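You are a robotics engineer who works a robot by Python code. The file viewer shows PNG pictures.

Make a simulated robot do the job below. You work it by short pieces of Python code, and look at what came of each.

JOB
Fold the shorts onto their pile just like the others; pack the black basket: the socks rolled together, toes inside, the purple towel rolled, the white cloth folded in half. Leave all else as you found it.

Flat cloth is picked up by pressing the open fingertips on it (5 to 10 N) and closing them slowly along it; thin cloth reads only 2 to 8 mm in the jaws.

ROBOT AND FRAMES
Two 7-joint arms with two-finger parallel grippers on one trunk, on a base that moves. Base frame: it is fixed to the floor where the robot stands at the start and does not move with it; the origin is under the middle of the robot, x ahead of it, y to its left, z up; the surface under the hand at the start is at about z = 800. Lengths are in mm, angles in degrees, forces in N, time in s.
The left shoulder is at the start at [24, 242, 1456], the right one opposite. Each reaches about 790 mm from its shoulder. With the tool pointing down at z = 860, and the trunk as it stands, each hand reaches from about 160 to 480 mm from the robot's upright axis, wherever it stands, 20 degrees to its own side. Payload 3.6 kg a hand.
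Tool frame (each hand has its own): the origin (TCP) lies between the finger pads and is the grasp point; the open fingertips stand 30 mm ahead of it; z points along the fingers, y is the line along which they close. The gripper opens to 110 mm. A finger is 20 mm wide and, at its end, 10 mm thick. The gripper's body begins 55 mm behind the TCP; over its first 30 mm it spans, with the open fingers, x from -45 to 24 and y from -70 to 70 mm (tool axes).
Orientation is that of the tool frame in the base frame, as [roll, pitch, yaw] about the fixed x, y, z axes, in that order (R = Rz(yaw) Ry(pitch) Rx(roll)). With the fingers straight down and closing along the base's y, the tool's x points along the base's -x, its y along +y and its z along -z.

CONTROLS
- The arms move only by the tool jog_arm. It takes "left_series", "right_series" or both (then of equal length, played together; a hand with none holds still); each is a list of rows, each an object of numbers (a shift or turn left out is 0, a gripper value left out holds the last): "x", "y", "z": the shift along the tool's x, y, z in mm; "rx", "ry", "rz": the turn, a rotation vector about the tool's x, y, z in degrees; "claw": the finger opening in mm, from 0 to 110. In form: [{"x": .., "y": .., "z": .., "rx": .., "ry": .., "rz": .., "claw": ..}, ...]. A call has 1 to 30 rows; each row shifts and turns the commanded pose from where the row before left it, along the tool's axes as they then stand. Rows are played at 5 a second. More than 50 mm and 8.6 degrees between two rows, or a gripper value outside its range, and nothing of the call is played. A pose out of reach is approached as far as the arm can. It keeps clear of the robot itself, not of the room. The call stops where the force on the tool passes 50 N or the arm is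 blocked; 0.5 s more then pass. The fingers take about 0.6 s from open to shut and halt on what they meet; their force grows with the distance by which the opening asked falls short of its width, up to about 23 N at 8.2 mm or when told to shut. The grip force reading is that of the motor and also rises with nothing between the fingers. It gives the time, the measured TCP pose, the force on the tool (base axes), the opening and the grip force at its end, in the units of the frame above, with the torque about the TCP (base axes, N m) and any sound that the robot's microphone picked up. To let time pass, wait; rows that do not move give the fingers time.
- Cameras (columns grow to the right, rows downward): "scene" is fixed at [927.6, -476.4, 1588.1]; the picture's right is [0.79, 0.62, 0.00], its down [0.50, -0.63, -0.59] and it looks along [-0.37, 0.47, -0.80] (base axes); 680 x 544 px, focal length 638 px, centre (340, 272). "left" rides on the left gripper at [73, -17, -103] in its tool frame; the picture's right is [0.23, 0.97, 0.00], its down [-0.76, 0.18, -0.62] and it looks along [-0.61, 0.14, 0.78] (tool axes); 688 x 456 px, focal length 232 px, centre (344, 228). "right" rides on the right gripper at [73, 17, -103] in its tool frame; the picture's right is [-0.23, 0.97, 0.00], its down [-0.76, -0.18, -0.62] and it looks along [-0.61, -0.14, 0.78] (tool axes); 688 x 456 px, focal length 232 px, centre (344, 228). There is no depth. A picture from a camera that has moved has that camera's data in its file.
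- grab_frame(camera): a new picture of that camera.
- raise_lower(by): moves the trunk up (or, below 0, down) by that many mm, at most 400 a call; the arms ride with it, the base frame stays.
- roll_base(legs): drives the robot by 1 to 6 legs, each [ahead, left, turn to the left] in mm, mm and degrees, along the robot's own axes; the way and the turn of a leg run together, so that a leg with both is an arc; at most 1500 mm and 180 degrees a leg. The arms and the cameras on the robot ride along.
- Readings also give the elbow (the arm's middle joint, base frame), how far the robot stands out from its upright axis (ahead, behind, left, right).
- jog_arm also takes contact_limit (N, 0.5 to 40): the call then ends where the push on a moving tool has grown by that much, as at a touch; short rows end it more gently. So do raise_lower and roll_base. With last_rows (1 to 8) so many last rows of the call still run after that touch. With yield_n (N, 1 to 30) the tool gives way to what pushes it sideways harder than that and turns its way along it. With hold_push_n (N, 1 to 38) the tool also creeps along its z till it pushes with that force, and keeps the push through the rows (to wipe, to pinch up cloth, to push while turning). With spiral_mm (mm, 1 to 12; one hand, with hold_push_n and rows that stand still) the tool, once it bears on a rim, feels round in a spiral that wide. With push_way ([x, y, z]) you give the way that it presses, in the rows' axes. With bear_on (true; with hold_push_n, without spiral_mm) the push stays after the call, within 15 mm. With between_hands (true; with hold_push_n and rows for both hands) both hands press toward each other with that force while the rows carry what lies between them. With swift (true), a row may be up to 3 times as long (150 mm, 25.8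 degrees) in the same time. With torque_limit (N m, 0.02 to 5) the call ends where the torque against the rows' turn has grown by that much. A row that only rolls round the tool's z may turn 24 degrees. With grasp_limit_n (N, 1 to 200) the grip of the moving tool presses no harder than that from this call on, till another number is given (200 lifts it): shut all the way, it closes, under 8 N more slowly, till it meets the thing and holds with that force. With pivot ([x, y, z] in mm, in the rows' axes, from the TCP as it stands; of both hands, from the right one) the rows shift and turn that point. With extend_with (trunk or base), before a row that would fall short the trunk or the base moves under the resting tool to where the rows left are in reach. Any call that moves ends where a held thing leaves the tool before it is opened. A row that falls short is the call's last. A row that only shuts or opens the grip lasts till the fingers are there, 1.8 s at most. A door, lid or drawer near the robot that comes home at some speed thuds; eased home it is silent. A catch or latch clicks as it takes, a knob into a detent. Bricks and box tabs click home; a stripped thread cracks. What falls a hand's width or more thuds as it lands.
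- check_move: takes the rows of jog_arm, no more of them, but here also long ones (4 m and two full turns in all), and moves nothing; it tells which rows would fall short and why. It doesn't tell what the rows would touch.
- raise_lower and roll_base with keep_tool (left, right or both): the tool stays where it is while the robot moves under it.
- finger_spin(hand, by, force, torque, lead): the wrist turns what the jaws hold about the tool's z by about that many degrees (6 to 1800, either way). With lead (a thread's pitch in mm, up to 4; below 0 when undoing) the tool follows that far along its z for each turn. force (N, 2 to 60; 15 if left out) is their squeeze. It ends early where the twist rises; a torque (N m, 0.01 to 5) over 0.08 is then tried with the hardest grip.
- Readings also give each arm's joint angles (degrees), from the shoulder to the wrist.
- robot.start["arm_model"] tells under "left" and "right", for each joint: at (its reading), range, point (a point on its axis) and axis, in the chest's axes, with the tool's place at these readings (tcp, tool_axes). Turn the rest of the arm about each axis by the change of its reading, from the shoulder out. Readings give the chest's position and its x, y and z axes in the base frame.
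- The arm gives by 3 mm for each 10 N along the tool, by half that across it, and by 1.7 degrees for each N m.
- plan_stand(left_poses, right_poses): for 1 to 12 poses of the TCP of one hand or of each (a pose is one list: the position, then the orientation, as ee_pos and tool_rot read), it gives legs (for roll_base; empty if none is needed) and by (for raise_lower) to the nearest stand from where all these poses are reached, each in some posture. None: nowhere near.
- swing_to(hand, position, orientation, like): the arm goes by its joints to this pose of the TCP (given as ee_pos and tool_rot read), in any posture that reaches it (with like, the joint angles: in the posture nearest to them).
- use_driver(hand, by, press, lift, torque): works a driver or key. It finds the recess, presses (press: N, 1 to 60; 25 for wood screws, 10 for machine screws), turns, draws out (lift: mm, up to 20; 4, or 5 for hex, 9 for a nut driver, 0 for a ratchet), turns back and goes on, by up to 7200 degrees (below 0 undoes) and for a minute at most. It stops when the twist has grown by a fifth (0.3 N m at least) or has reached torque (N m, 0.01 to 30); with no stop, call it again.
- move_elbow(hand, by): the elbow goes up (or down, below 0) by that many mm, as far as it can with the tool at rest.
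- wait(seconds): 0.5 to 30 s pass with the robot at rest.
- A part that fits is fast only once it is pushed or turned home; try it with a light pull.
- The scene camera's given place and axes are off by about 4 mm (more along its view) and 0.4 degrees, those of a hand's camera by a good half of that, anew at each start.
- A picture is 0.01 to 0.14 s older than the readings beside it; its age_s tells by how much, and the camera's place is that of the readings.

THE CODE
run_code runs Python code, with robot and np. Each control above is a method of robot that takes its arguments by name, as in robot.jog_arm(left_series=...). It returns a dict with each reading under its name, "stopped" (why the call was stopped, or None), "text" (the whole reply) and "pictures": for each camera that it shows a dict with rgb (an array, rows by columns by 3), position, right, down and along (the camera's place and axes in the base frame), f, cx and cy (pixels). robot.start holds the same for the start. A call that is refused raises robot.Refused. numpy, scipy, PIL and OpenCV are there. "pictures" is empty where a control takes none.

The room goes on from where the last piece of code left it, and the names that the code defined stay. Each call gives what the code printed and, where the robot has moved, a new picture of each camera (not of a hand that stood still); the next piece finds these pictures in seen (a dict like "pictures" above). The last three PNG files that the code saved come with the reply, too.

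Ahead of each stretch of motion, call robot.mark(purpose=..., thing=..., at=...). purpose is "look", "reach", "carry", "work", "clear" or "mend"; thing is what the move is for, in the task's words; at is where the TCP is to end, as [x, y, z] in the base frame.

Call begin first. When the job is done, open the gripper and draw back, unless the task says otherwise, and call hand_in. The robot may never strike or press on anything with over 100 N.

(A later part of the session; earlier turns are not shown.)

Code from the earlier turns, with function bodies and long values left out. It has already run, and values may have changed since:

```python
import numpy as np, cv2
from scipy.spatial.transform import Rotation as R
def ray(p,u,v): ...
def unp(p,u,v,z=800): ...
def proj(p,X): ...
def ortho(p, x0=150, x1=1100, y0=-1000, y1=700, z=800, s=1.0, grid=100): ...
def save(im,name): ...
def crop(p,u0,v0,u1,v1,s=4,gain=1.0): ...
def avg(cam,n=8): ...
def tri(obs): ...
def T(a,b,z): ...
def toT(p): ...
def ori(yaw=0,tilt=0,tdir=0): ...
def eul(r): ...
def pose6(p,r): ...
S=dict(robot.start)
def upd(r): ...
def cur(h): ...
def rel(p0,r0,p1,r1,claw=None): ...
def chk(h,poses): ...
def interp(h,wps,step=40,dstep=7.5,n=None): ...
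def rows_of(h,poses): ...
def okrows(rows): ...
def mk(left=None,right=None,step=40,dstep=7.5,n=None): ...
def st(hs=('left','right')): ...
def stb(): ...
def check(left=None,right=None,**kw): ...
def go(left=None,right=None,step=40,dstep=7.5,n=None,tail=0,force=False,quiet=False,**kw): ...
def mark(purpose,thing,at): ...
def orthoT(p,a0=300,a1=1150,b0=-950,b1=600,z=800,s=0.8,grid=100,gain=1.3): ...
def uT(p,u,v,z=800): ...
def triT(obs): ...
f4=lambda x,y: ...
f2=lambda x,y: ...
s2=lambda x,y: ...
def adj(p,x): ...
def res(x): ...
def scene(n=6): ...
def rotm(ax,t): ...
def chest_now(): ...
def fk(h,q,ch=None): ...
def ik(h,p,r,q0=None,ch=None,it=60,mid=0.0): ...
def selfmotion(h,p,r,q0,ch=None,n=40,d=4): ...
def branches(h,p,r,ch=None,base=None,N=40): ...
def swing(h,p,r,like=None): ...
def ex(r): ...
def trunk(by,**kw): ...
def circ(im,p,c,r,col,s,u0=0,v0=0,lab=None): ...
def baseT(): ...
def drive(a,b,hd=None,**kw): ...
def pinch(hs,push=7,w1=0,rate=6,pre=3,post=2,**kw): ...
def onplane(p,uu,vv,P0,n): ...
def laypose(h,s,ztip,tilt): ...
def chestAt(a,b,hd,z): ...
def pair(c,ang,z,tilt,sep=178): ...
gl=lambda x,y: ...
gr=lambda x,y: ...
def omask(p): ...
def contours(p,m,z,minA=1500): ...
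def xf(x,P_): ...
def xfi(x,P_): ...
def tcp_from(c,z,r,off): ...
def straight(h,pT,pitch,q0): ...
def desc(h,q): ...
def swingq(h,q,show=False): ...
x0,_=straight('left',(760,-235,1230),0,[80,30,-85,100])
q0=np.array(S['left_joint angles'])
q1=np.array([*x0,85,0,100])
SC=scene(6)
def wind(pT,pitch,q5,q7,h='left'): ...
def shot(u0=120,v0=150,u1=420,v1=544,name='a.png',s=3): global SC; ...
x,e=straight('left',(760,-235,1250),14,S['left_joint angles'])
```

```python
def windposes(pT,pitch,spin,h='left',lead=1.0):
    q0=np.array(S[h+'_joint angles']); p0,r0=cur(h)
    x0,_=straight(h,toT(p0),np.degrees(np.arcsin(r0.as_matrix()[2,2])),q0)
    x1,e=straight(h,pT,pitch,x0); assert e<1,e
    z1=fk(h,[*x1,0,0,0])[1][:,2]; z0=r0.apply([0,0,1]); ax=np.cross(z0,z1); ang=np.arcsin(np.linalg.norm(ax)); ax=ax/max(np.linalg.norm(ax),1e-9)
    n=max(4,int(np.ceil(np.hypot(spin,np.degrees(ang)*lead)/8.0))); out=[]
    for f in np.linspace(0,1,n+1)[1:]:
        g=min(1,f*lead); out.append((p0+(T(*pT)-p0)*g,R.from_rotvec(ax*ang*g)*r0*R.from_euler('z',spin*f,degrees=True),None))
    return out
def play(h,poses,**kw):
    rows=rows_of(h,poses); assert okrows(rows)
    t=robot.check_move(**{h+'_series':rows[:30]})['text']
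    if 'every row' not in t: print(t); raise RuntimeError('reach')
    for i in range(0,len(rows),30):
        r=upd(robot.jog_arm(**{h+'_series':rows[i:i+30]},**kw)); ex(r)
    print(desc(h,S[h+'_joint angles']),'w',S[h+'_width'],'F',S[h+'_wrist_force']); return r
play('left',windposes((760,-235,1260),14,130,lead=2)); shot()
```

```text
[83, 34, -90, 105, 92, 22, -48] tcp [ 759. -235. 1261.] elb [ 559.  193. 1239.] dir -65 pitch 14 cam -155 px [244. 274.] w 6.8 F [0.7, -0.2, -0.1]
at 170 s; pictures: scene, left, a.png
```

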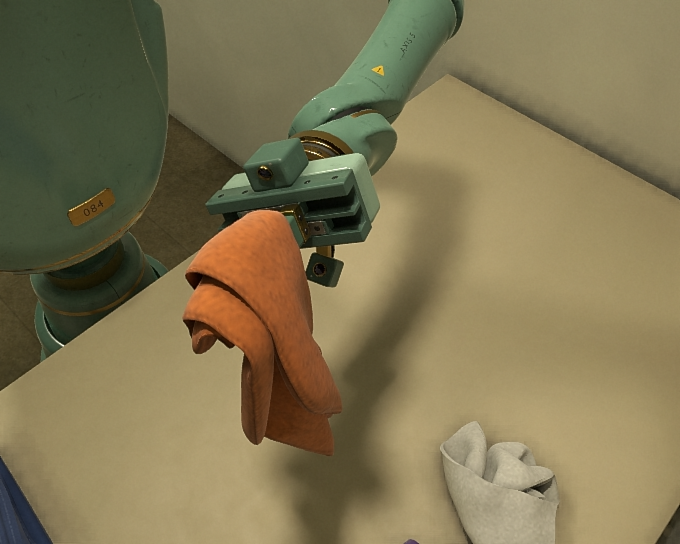

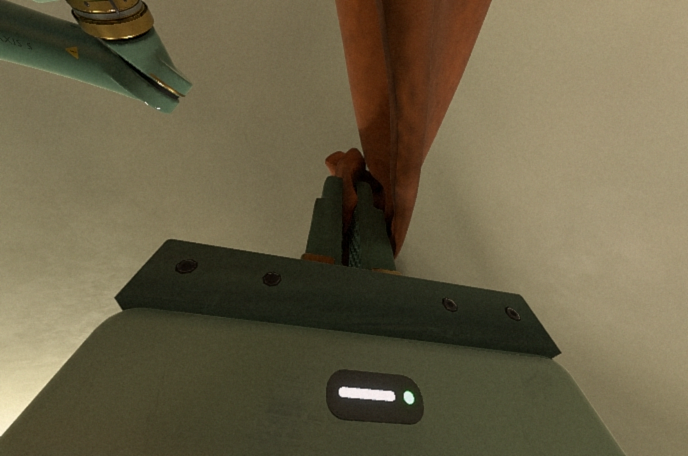

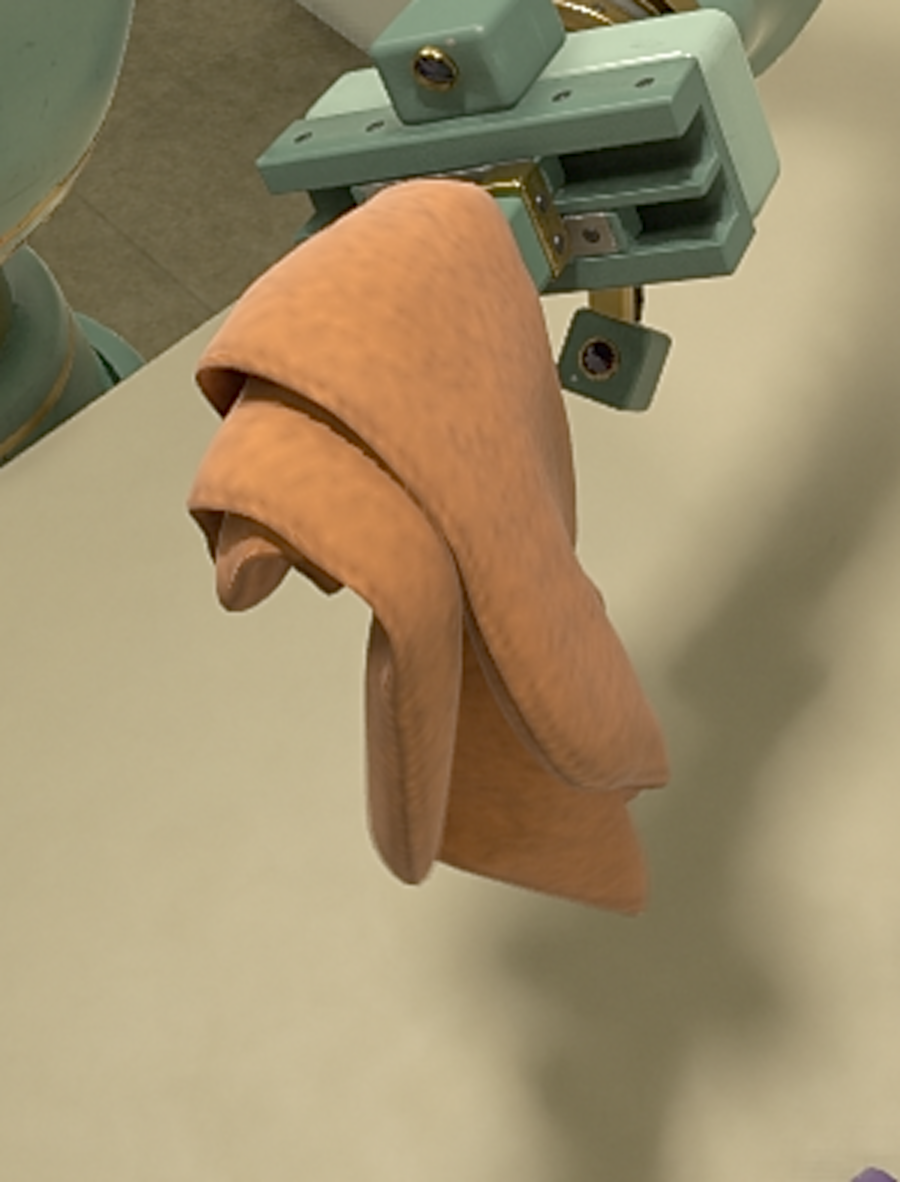

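```python
play('left',windposes((760,-235,1230),0,125,lead=1.3)); shot()
print(robot.check_move(left_series=[{'rz':10}]*27)['text'])
```

```text
[94, 35, -100, 104, 89, 12, -158] tcp [ 760. -234. 1230.] elb [ 562.  197. 1283.] dir -68 pitch 0 cam -30 px [251. 300.] w 6.5 F [0.0, -0.1, 0.1]
every row is in reach
at 175 s; pictures: scene, left, a.png
```

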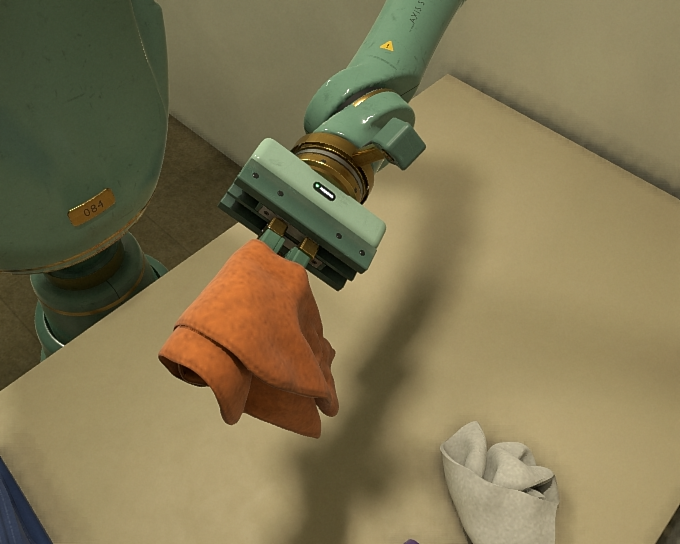

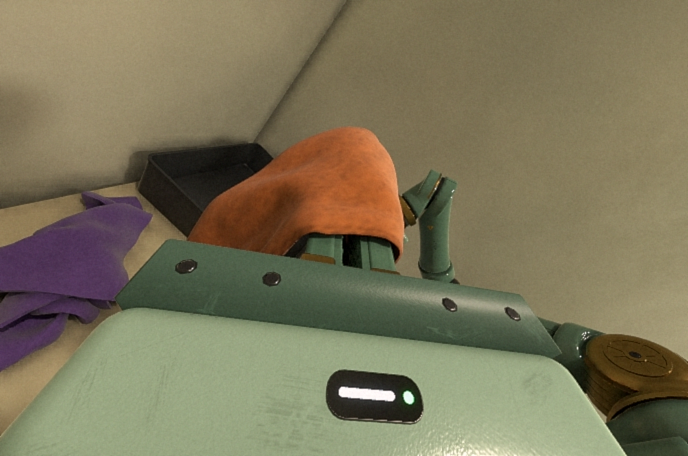

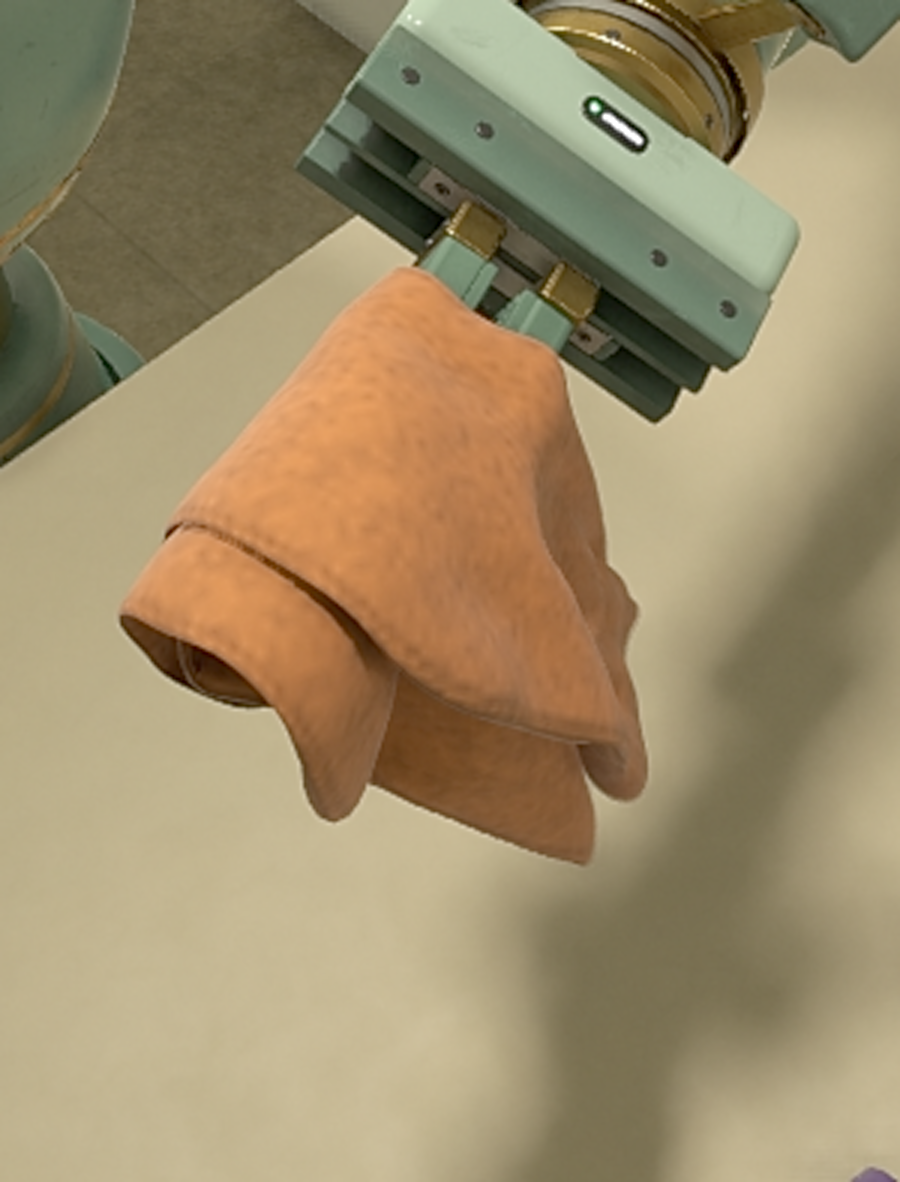

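```python
play('left',windposes((760,-240,1150),-16,130,lead=1.3)); shot()
print(robot.check_move(left_series=[{'rz':10}]*20)['text'])
```

```text
[94, 31, -106, 100, -19, 0, -173] tcp [ 761. -240. 1151.] elb [ 571.  179. 1284.] dir -69 pitch -16 cam 100 px [256. 363.] w 6.2 F [0.4, -0.1, 0.0]
left hand would fall short: row 15, 16, 17, 18, 19, 20 (row 15: joint 5, 7 at its end (1 is at the shoulder); short by 1.0 mm and 5.0 degrees; another posture of the arm reaches the last pose; with extend_with the robot looks for a place from which the rows are in reach)
at 180 s; pictures: scene, left, a.png
```

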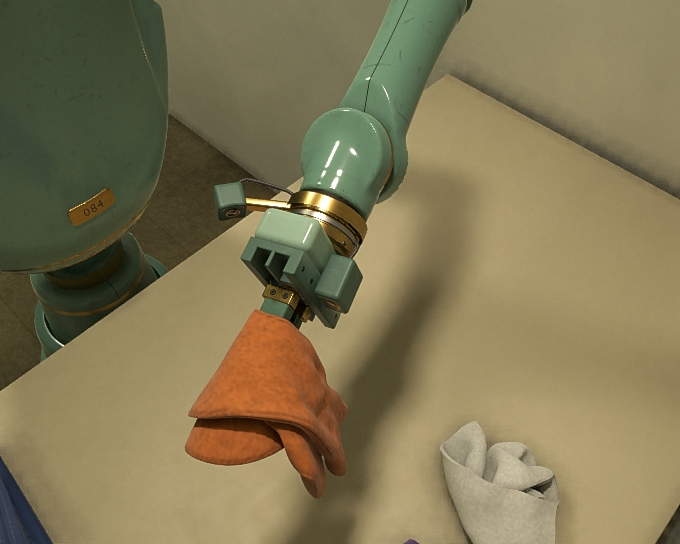

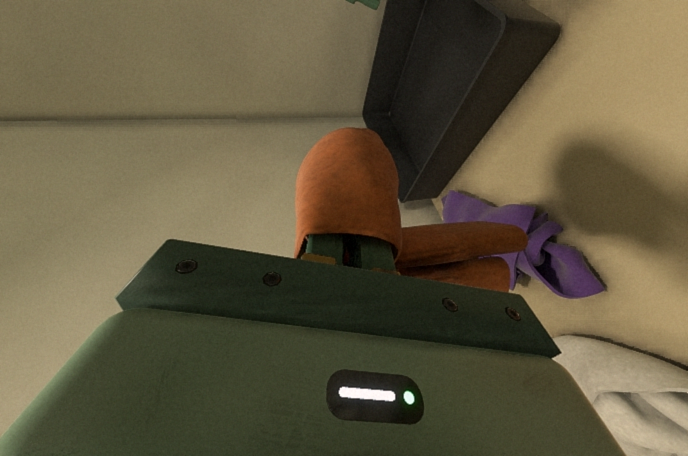

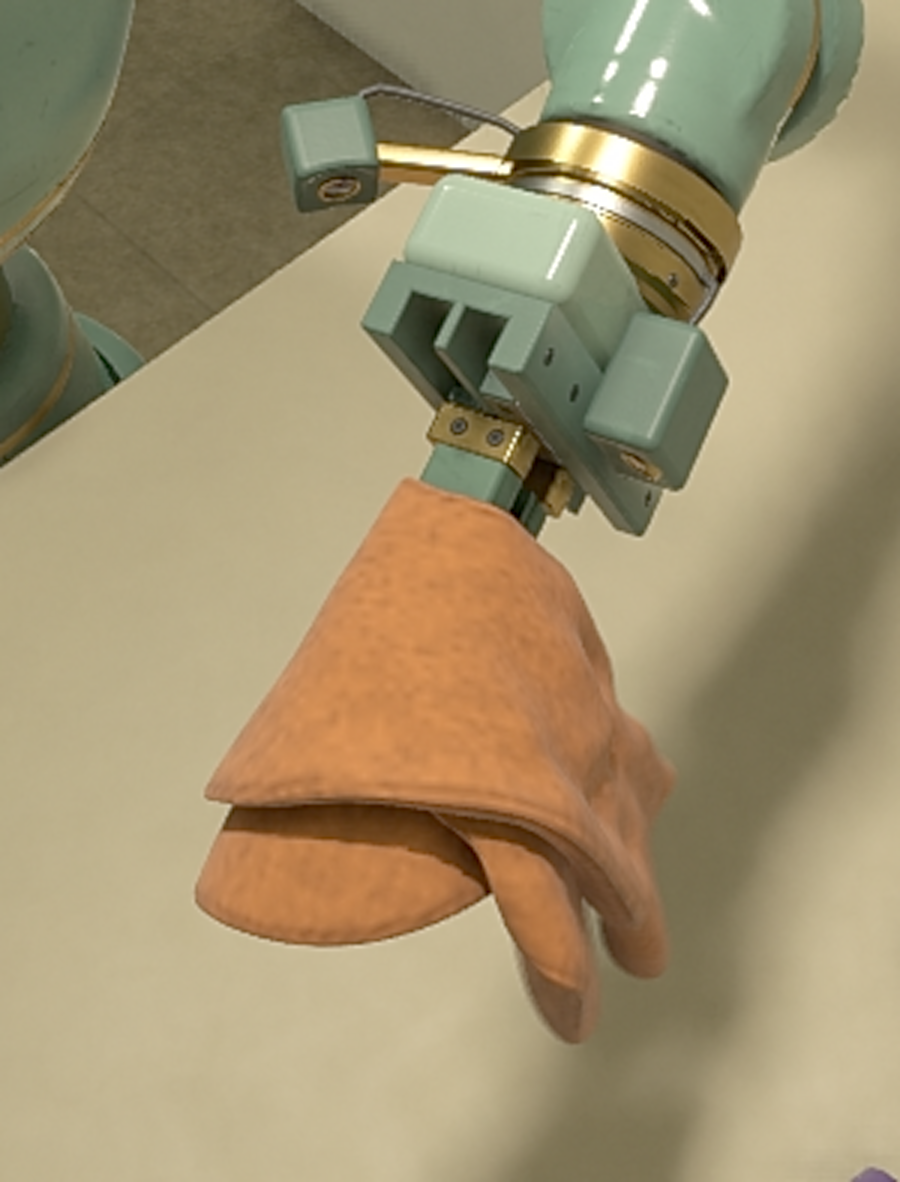

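```python
p,r0=cur('left')
r=upd(robot.jog_arm(left_series=[{'rz':9.85}]*14)); ex(r); print(desc('left',S['left_joint angles']),S['left_width']); shot()
Lp=avg('left'); save(crop(Lp,150,50,600,330,2,1.7),'b.png')
```

```text
[94, 31, -106, 101, -158, 1, -173] tcp [ 760. -240. 1150.] elb [ 571.  180. 1283.] dir -69 pitch -16 cam -122 px [256. 363.] 5.9
at 186 s; pictures: scene, left, a.png, b.png
```

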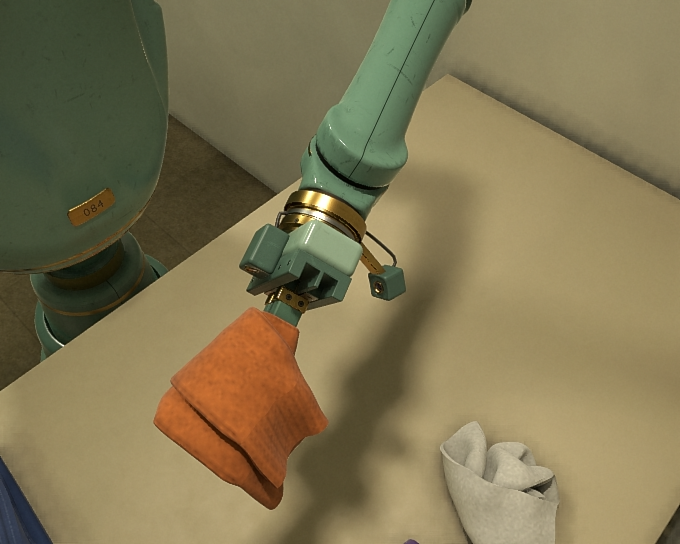

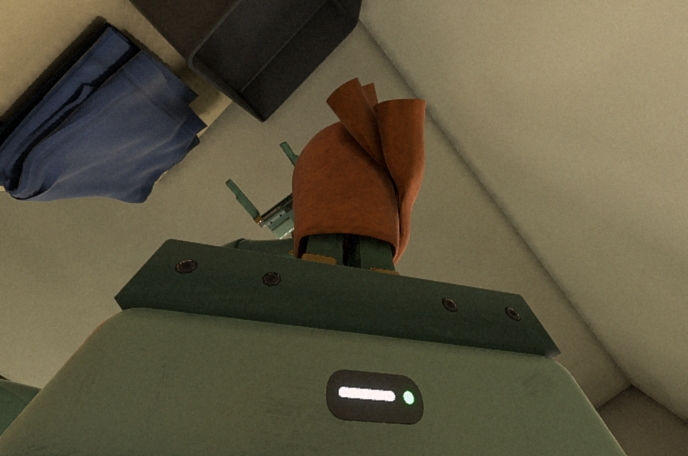

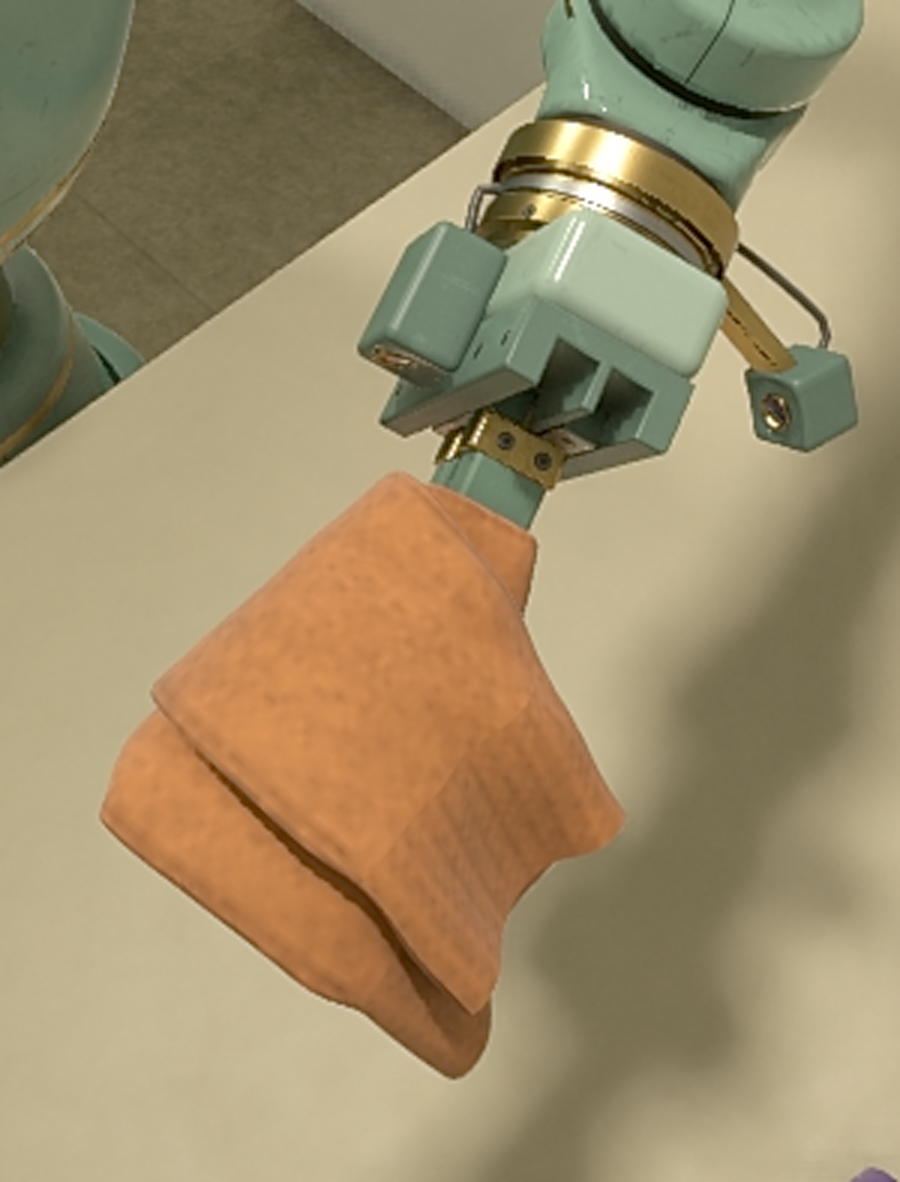

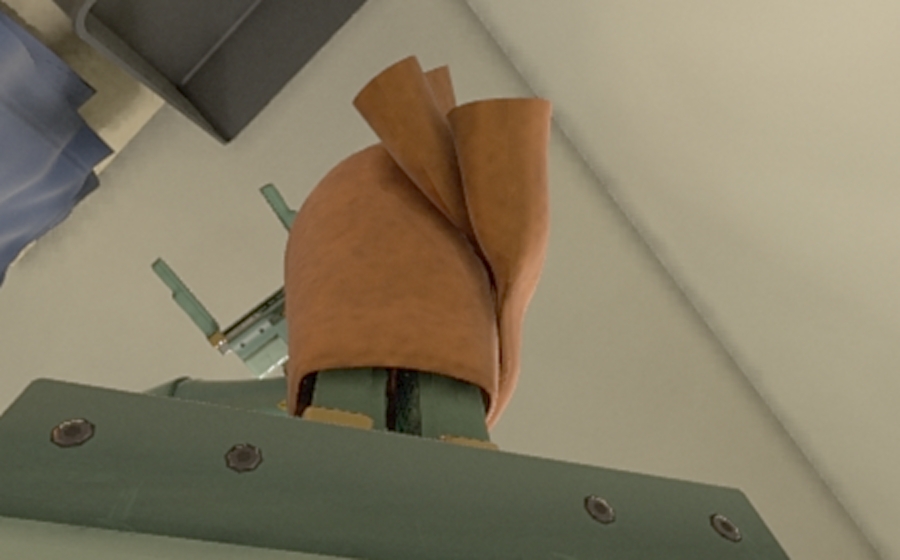

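```python
pl,rl=cur('left'); zl=rl.apply([0,0,1]); upv=np.array([0,0,1.])-zl*zl[2]; upv/=np.linalg.norm(upv); lf=np.cross(upv,zl)
def rollc(X): d=X-pl; return np.round([d@zl,d@lf,d@upv])
hs=lambda x,y:(SC,120+(x+.5)/3-.5,150+(y+.5)/3-.5); hl=lambda x,y:(Lp,150+(x+.5)/2-.5,50+(y+.5)/2-.5)
for nm,o in dict(outer_cuff_near=[hs(625,825),hl(550,100)],outer_cuff_far=[hs(488,1012),hl(448,110)],inner=[hs(460,1078),hl(447,67)],inner2=[hs(460,1078),hl(415,57)]).items():
    X,e=tri(o); print(nm,rollc(X),[x.tolist() for x in e])
im=crop(SC,120,150,420,544,3,1.5).copy()
for zz,rr_ in [(-40,25),(0,30),(30,35),(60,35),(80,35)]:
    t=np.linspace(0,2*np.pi,60); X=pl+zz*zl+rr_*(np.cos(t)[:,None]*lf+np.sin(t)[:,None]*upv); u,v,_=proj(SC,X)
    cv2.polylines(im,[np.stack([(u-120+.5)*3,(v-150+.5)*3],-1).astype('i4')],False,(0,0,255),1); cv2.putText(im,f'{zz}/{rr_}',(int((u[0]-120)*3),int((v[0]-150)*3)),0,0.6,(0,0,255),1)
save(im,'a.png')
def clamp(T1,ax,back=0,off=(0,0)):
    zr=-np.cos(np.radians(T1))*upv+np.sin(np.radians(T1))*lf; M=np.stack([zl,np.cross(zr,zl),zr],1)
    return pl+ax*zl+off[0]*lf+off[1]*upv-back*zr,R.from_matrix(M)
print(check(right=[(*clamp(65,47,110),110),(*clamp(65,47,8),110)]))
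```

```text
outer_cuff_near [ 20.  67. -13.] [[-1.6, -0.6], [2.2, -2.5]]
outer_cuff_far [ 74.  50. -18.] [[-5.5, -3.1], [4.3, -6.4]]
inner [ 91.  53. -24.] [[-0.2, -0.1], [0.2, -0.3]]
inner2 [ 92.  49. -35.] [[-2.6, -1.4], [1.9, -3.1]]
every row is in reach
at 189 s; pictures: scene, a.png
```

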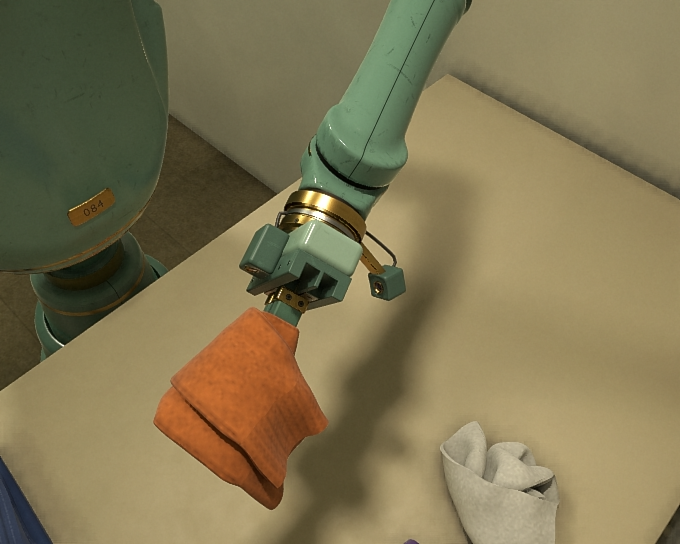

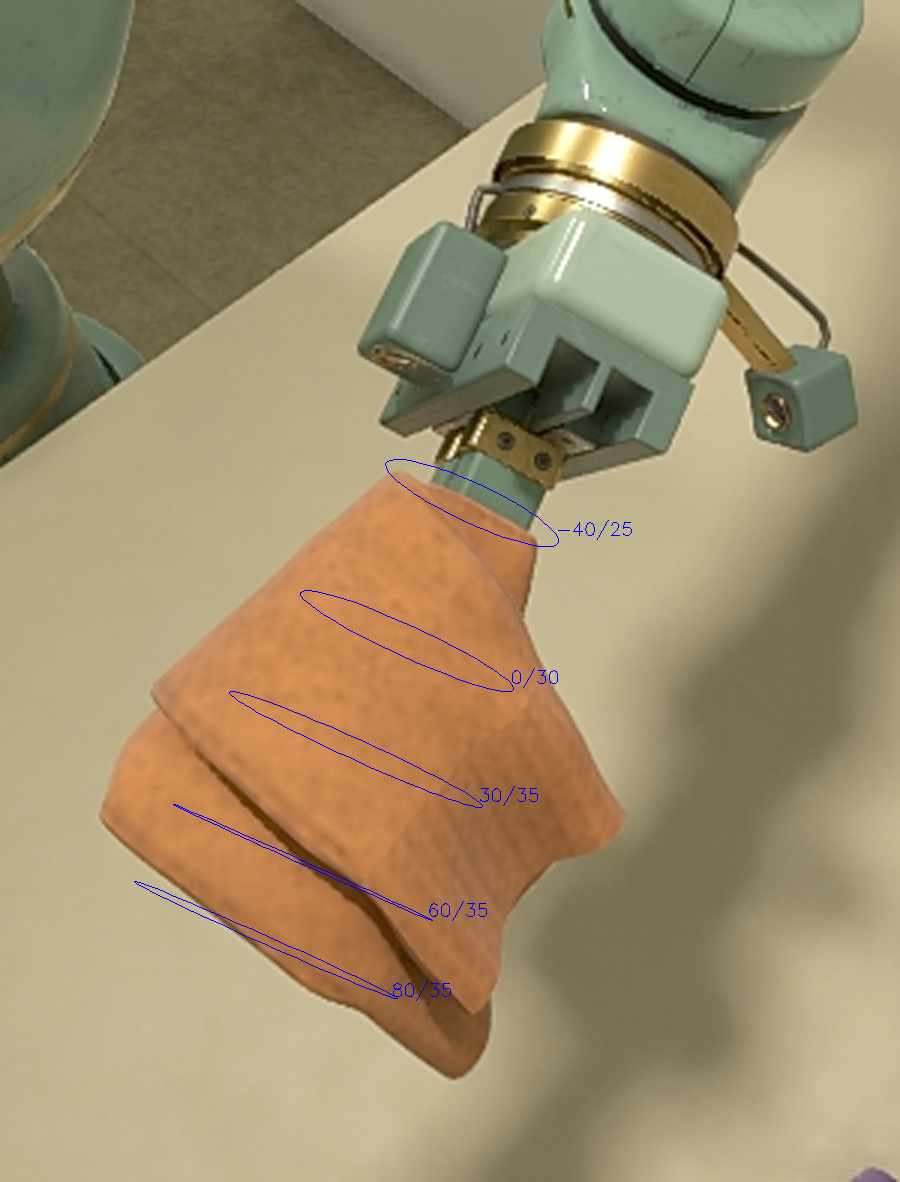

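```python
mark('reach','the rolled socks',clamp(85,45,6)[0])
W=[(*clamp(70,110,130),110),(*clamp(85,47,95),110)]
print(check(right=W+[(*clamp(85,45,6,(0,-4)),110)]))
r=go(right=W,step=35)
Rp=avg('right'); save(crop(Rp,150,0,600,300,2,1.7),'b.png')
```

```text
every row is in reach
["right joints allow a turn about the tool's z of: [0.0, -260.0]"]
right T [ 688.2 -318.5 1145.3] z [ 0.92  0.38 -0.08] y [-0.18  0.23 -0.96] w 110.0 g 0.0 F [-0.   1.1  1. ] q [-1, -4, -11, 140, 31, -60, -73] elb [ 290. -417.  977.]
at 192 s; pictures: scene, right, b.png
```

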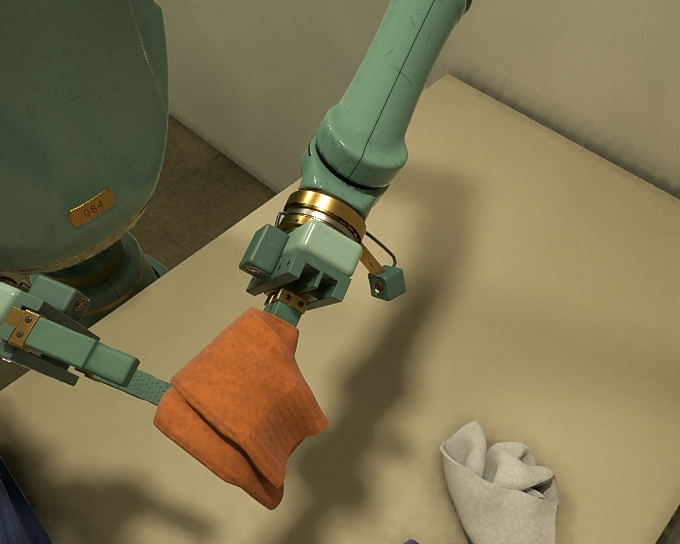

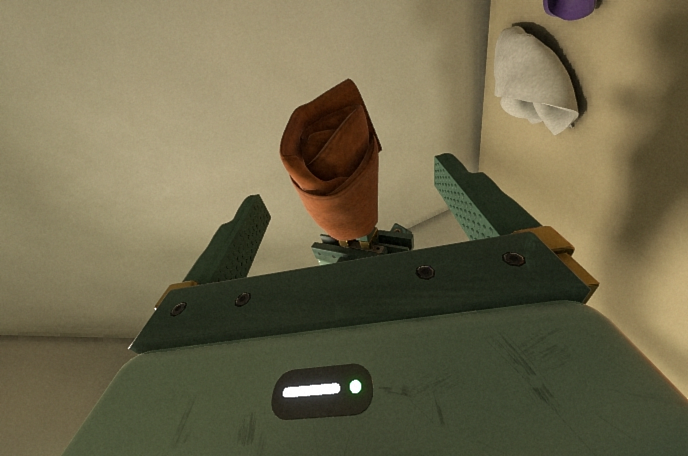

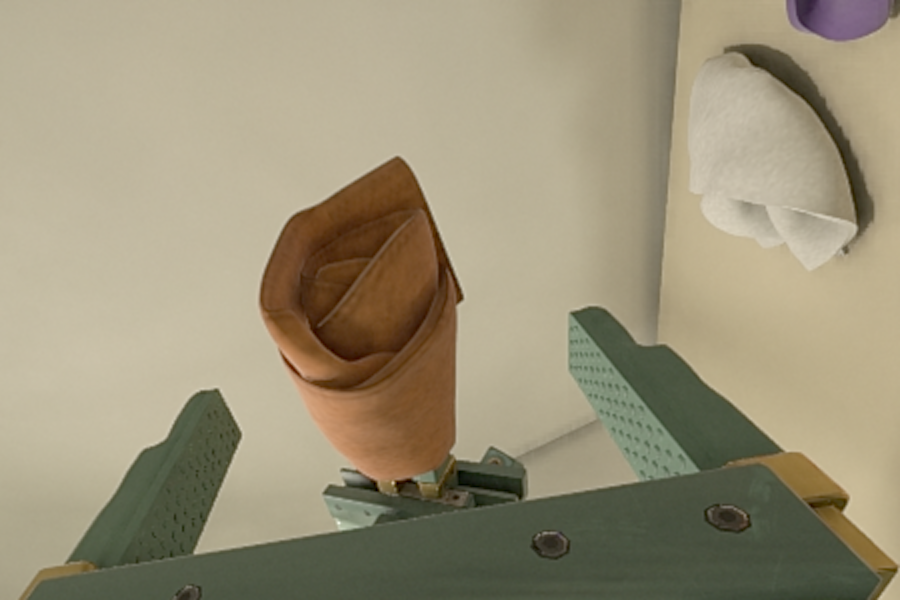

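```python
r=go(right=[(*clamp(85,45,30,(0,-2)),100),(*clamp(85,45,4,(0,-2)),96)],step=22)
r=upd(robot.jog_arm(right_series=[{'claw':c} for c in (84,72,60,48,36,24,12,0)]+[{'x':0}]*2,grasp_limit_n=12)); ex(r); st()
shot(60,200,380,544)
```

```text
["right joints allow a turn about the tool's z of: [0.0, -260.0]"]
right T [ 772.8 -281.4 1135.7] z [ 0.92  0.38 -0.09] y [-0.18  0.23 -0.96] w 96.0 g 0.1 F [-0.   1.2  1. ] q [13, -5, -14, 121, 25, -54, -70] elb [ 365. -409.  988.]
left T [ 758.4 -236.8 1145.1] z [ 0.34 -0.89 -0.29] y [ 0.59 -0.04  0.81] w 5.8 g 15.8 F [ -3.8   7.4 -11.2] q [95, 32, -107, 101, -157, 1, -173] elb [ 570.  181. 1286.]
right T [ 773.  -283.6 1139.9] z [ 0.92  0.37 -0.08] y [-0.18  0.24 -0.95] w 33.4 g 10.5 F [ 3.7 -6.8 11.9] q [13, -6, -14, 121, 25, -54, -70] elb [ 366. -405.  989.]
at 201 s; pictures: scene, right, left, a.png
```

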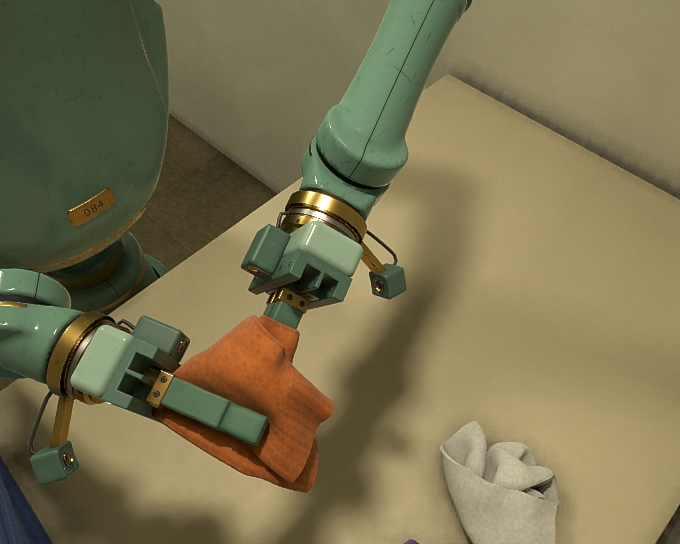

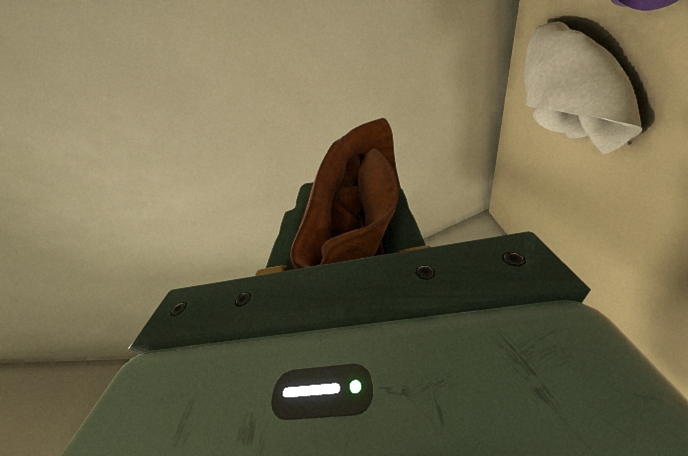

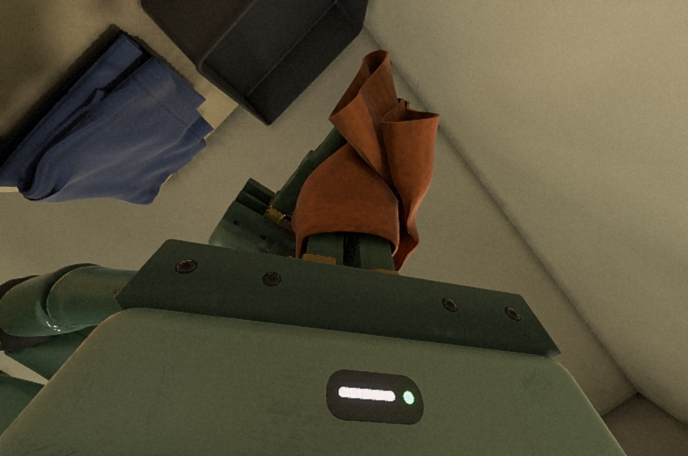

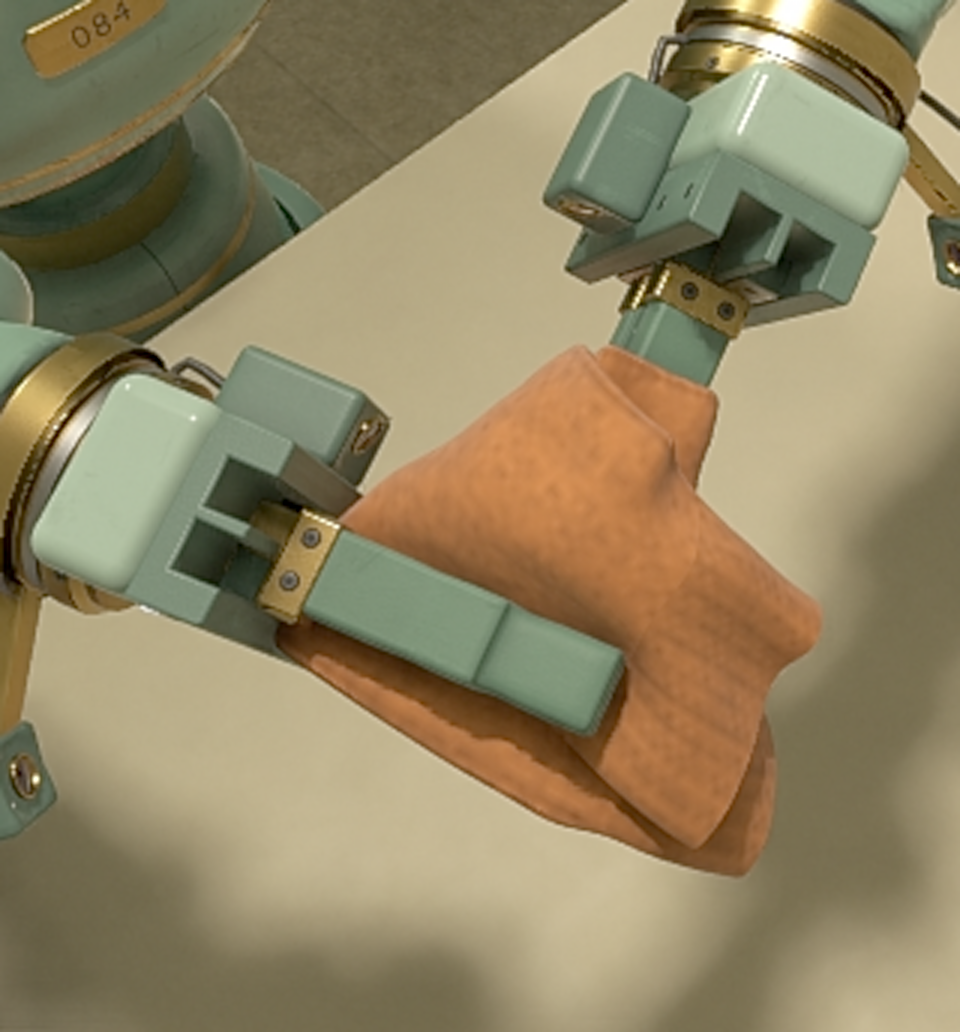

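```python
mark('clear','the rolled socks (draw the left fingers out)',pl-zl*95)
_,rl2=cur('left'); d=rl2.inv().apply(-zl*5-upv*6)
r=upd(robot.jog_arm(left_series=[dict(x=d[0]/2,y=d[1]/2,z=d[2]/2)]*2+[{'x':0}]*3)); ex(r); st()
```

```text
left T [ 756.9 -232.3 1143.3] z [ 0.34 -0.89 -0.29] y [ 0.58 -0.04  0.81] w 5.8 g 15.5 F [-2.1  3.6 -7.1] q [94, 33, -107, 102, -158, 1, -173] elb [ 568.  186. 1282.]
right T [ 773.1 -282.7 1138.1] z [ 0.92  0.38 -0.08] y [-0.18  0.23 -0.96] w 24.5 g 10.2 F [ 2.3 -2.9  7.5] q [13, -5, -14, 121, 24, -54, -70] elb [ 365. -406.  988.]
at 203 s; pictures: scene, right, left
```

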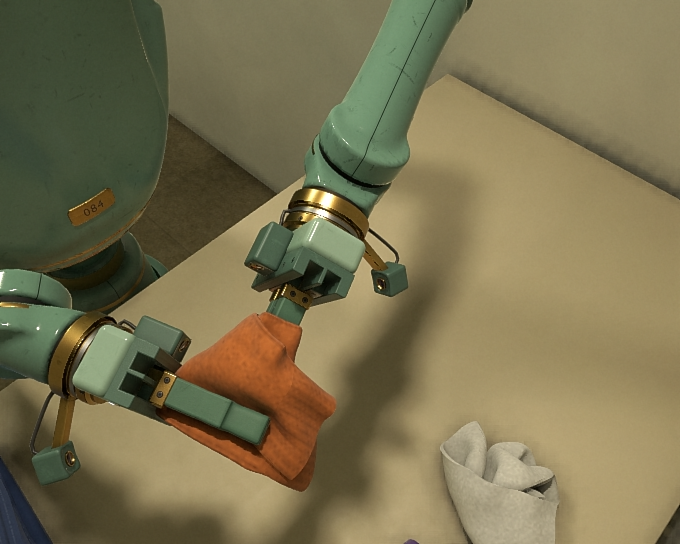

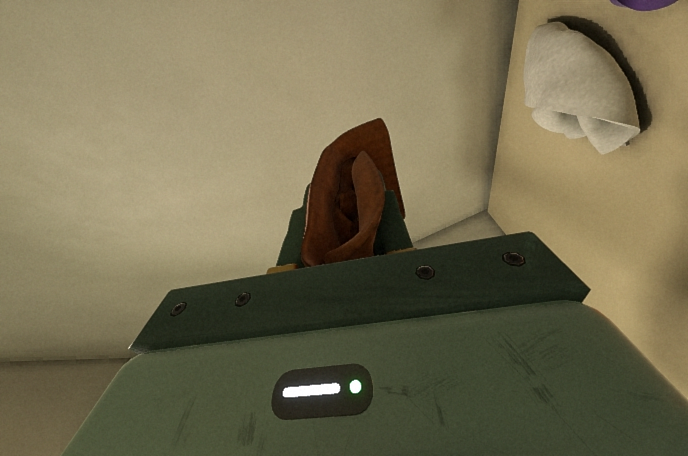

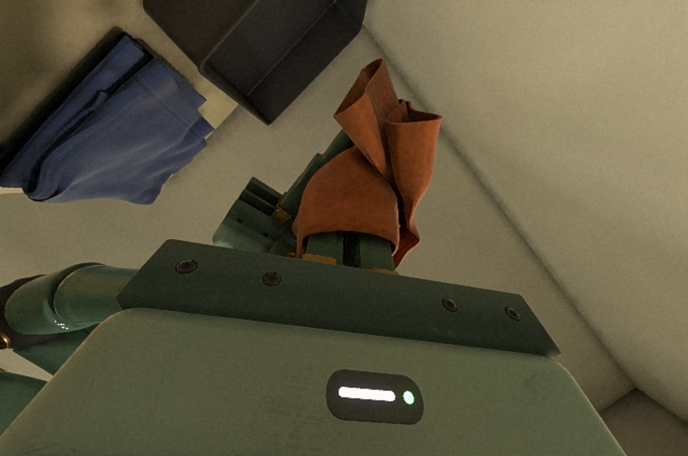

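```python
d=rl2.inv().apply(-upv*3)
r=upd(robot.jog_arm(left_series=[dict(x=d[0],y=d[1],claw=13),{'x':0},{'x':0}]+[{'z':-5}]*6+[{'x':0}]*2)); ex(r); st(); shot(60,200,380,544)
```

```text
left T [ 747.4 -207.3 1150.7] z [ 0.34 -0.9  -0.28] y [ 0.58 -0.03  0.81] w 12.2 g 0.1 F [ 1.  -4.1 -2.4] q [95, 38, -108, 106, -158, -1, -173] elb [ 554.  208. 1288.]
right T [ 771.5 -279.8 1135.7] z [ 0.92  0.38 -0.09] y [-0.19  0.23 -0.96] w 15.0 g 10.9 F [-0.9  4.8  3.2] q [13, -5, -14, 121, 24, -54, -70] elb [ 364. -407.  988.]
at 207 s; pictures: scene, right, left, a.png
```

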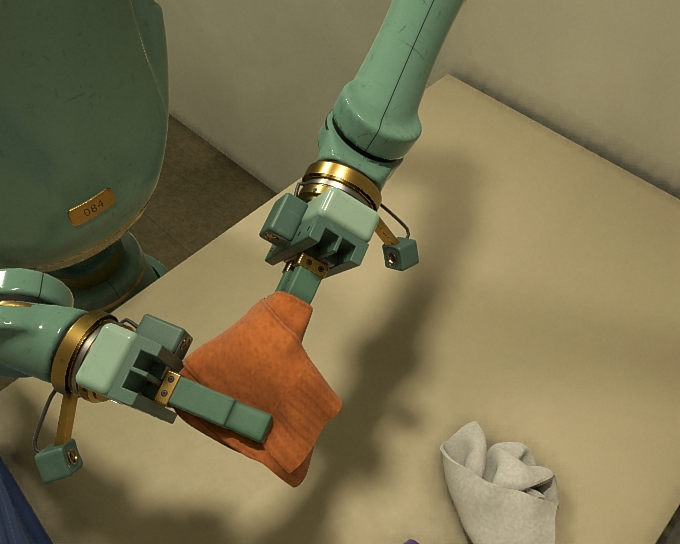

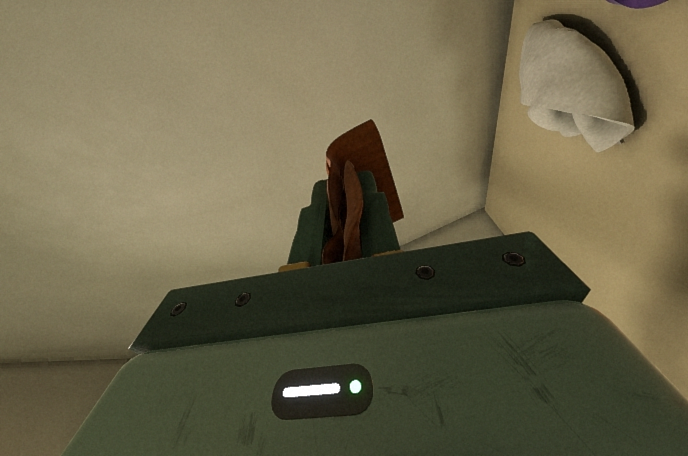

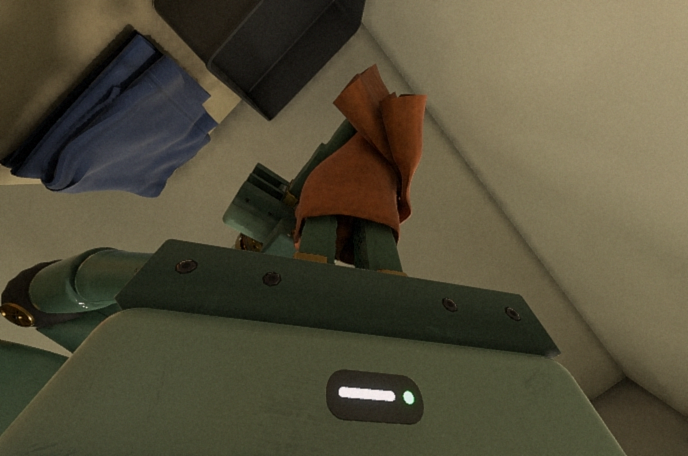

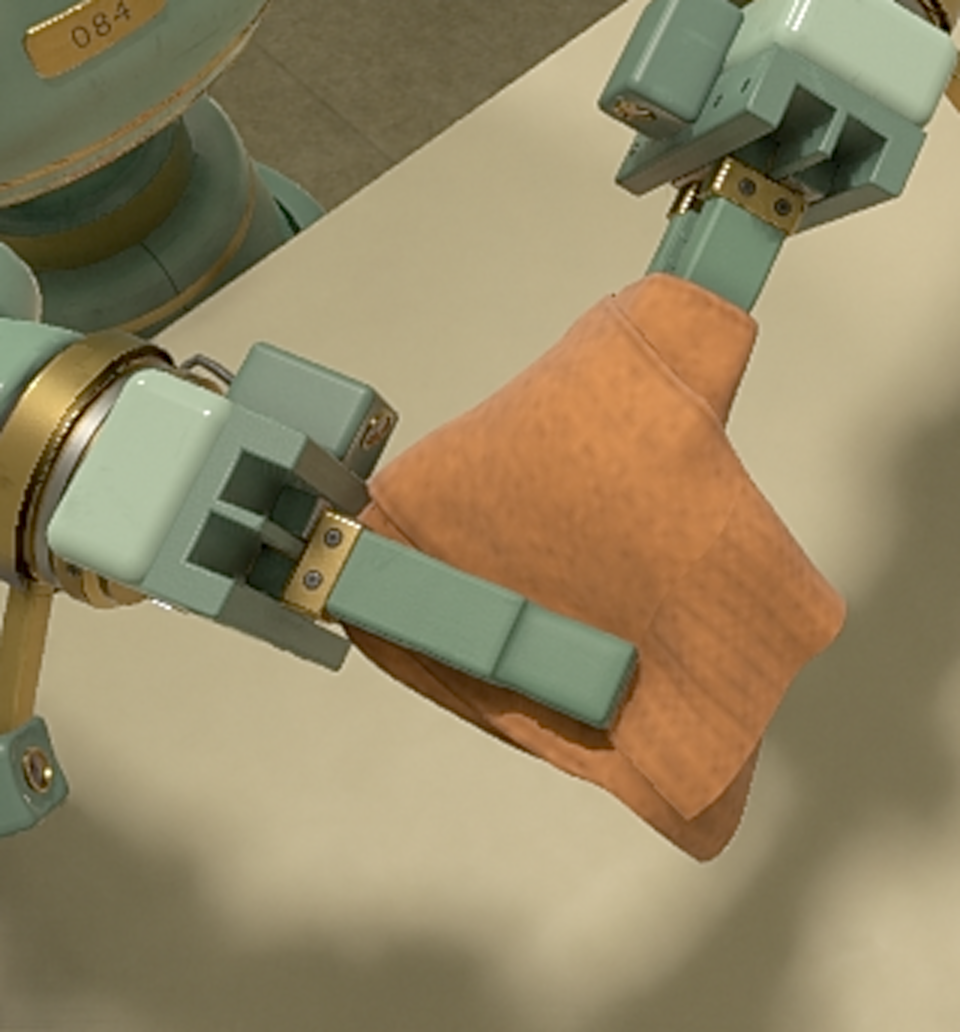

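```python
r=upd(robot.jog_arm(left_series=[{'rz':-7}]*2+[{'z':-5,'rz':-3}]*5+[{'x':0}]*1)); ex(r); st(); shot(60,200,380,544)
```

```text
left T [ 738.2 -183.6 1158.7] z [ 0.34 -0.9  -0.28] y [0.87 0.18 0.46] w 12.8 g 0.0 F [ 0.1 -0.7 -0.1] q [99, 42, -111, 109, -143, -3, -157] elb [ 541.  228. 1302.]
right T [ 772.2 -281.6 1135.8] z [ 0.92  0.38 -0.09] y [-0.19  0.23 -0.96] w 14.8 g 9.9 F [0.4 1.4 0.4] q [13, -5, -14, 121, 24, -54, -70] elb [ 365. -407.  988.]
at 209 s; pictures: scene, left, a.png
```

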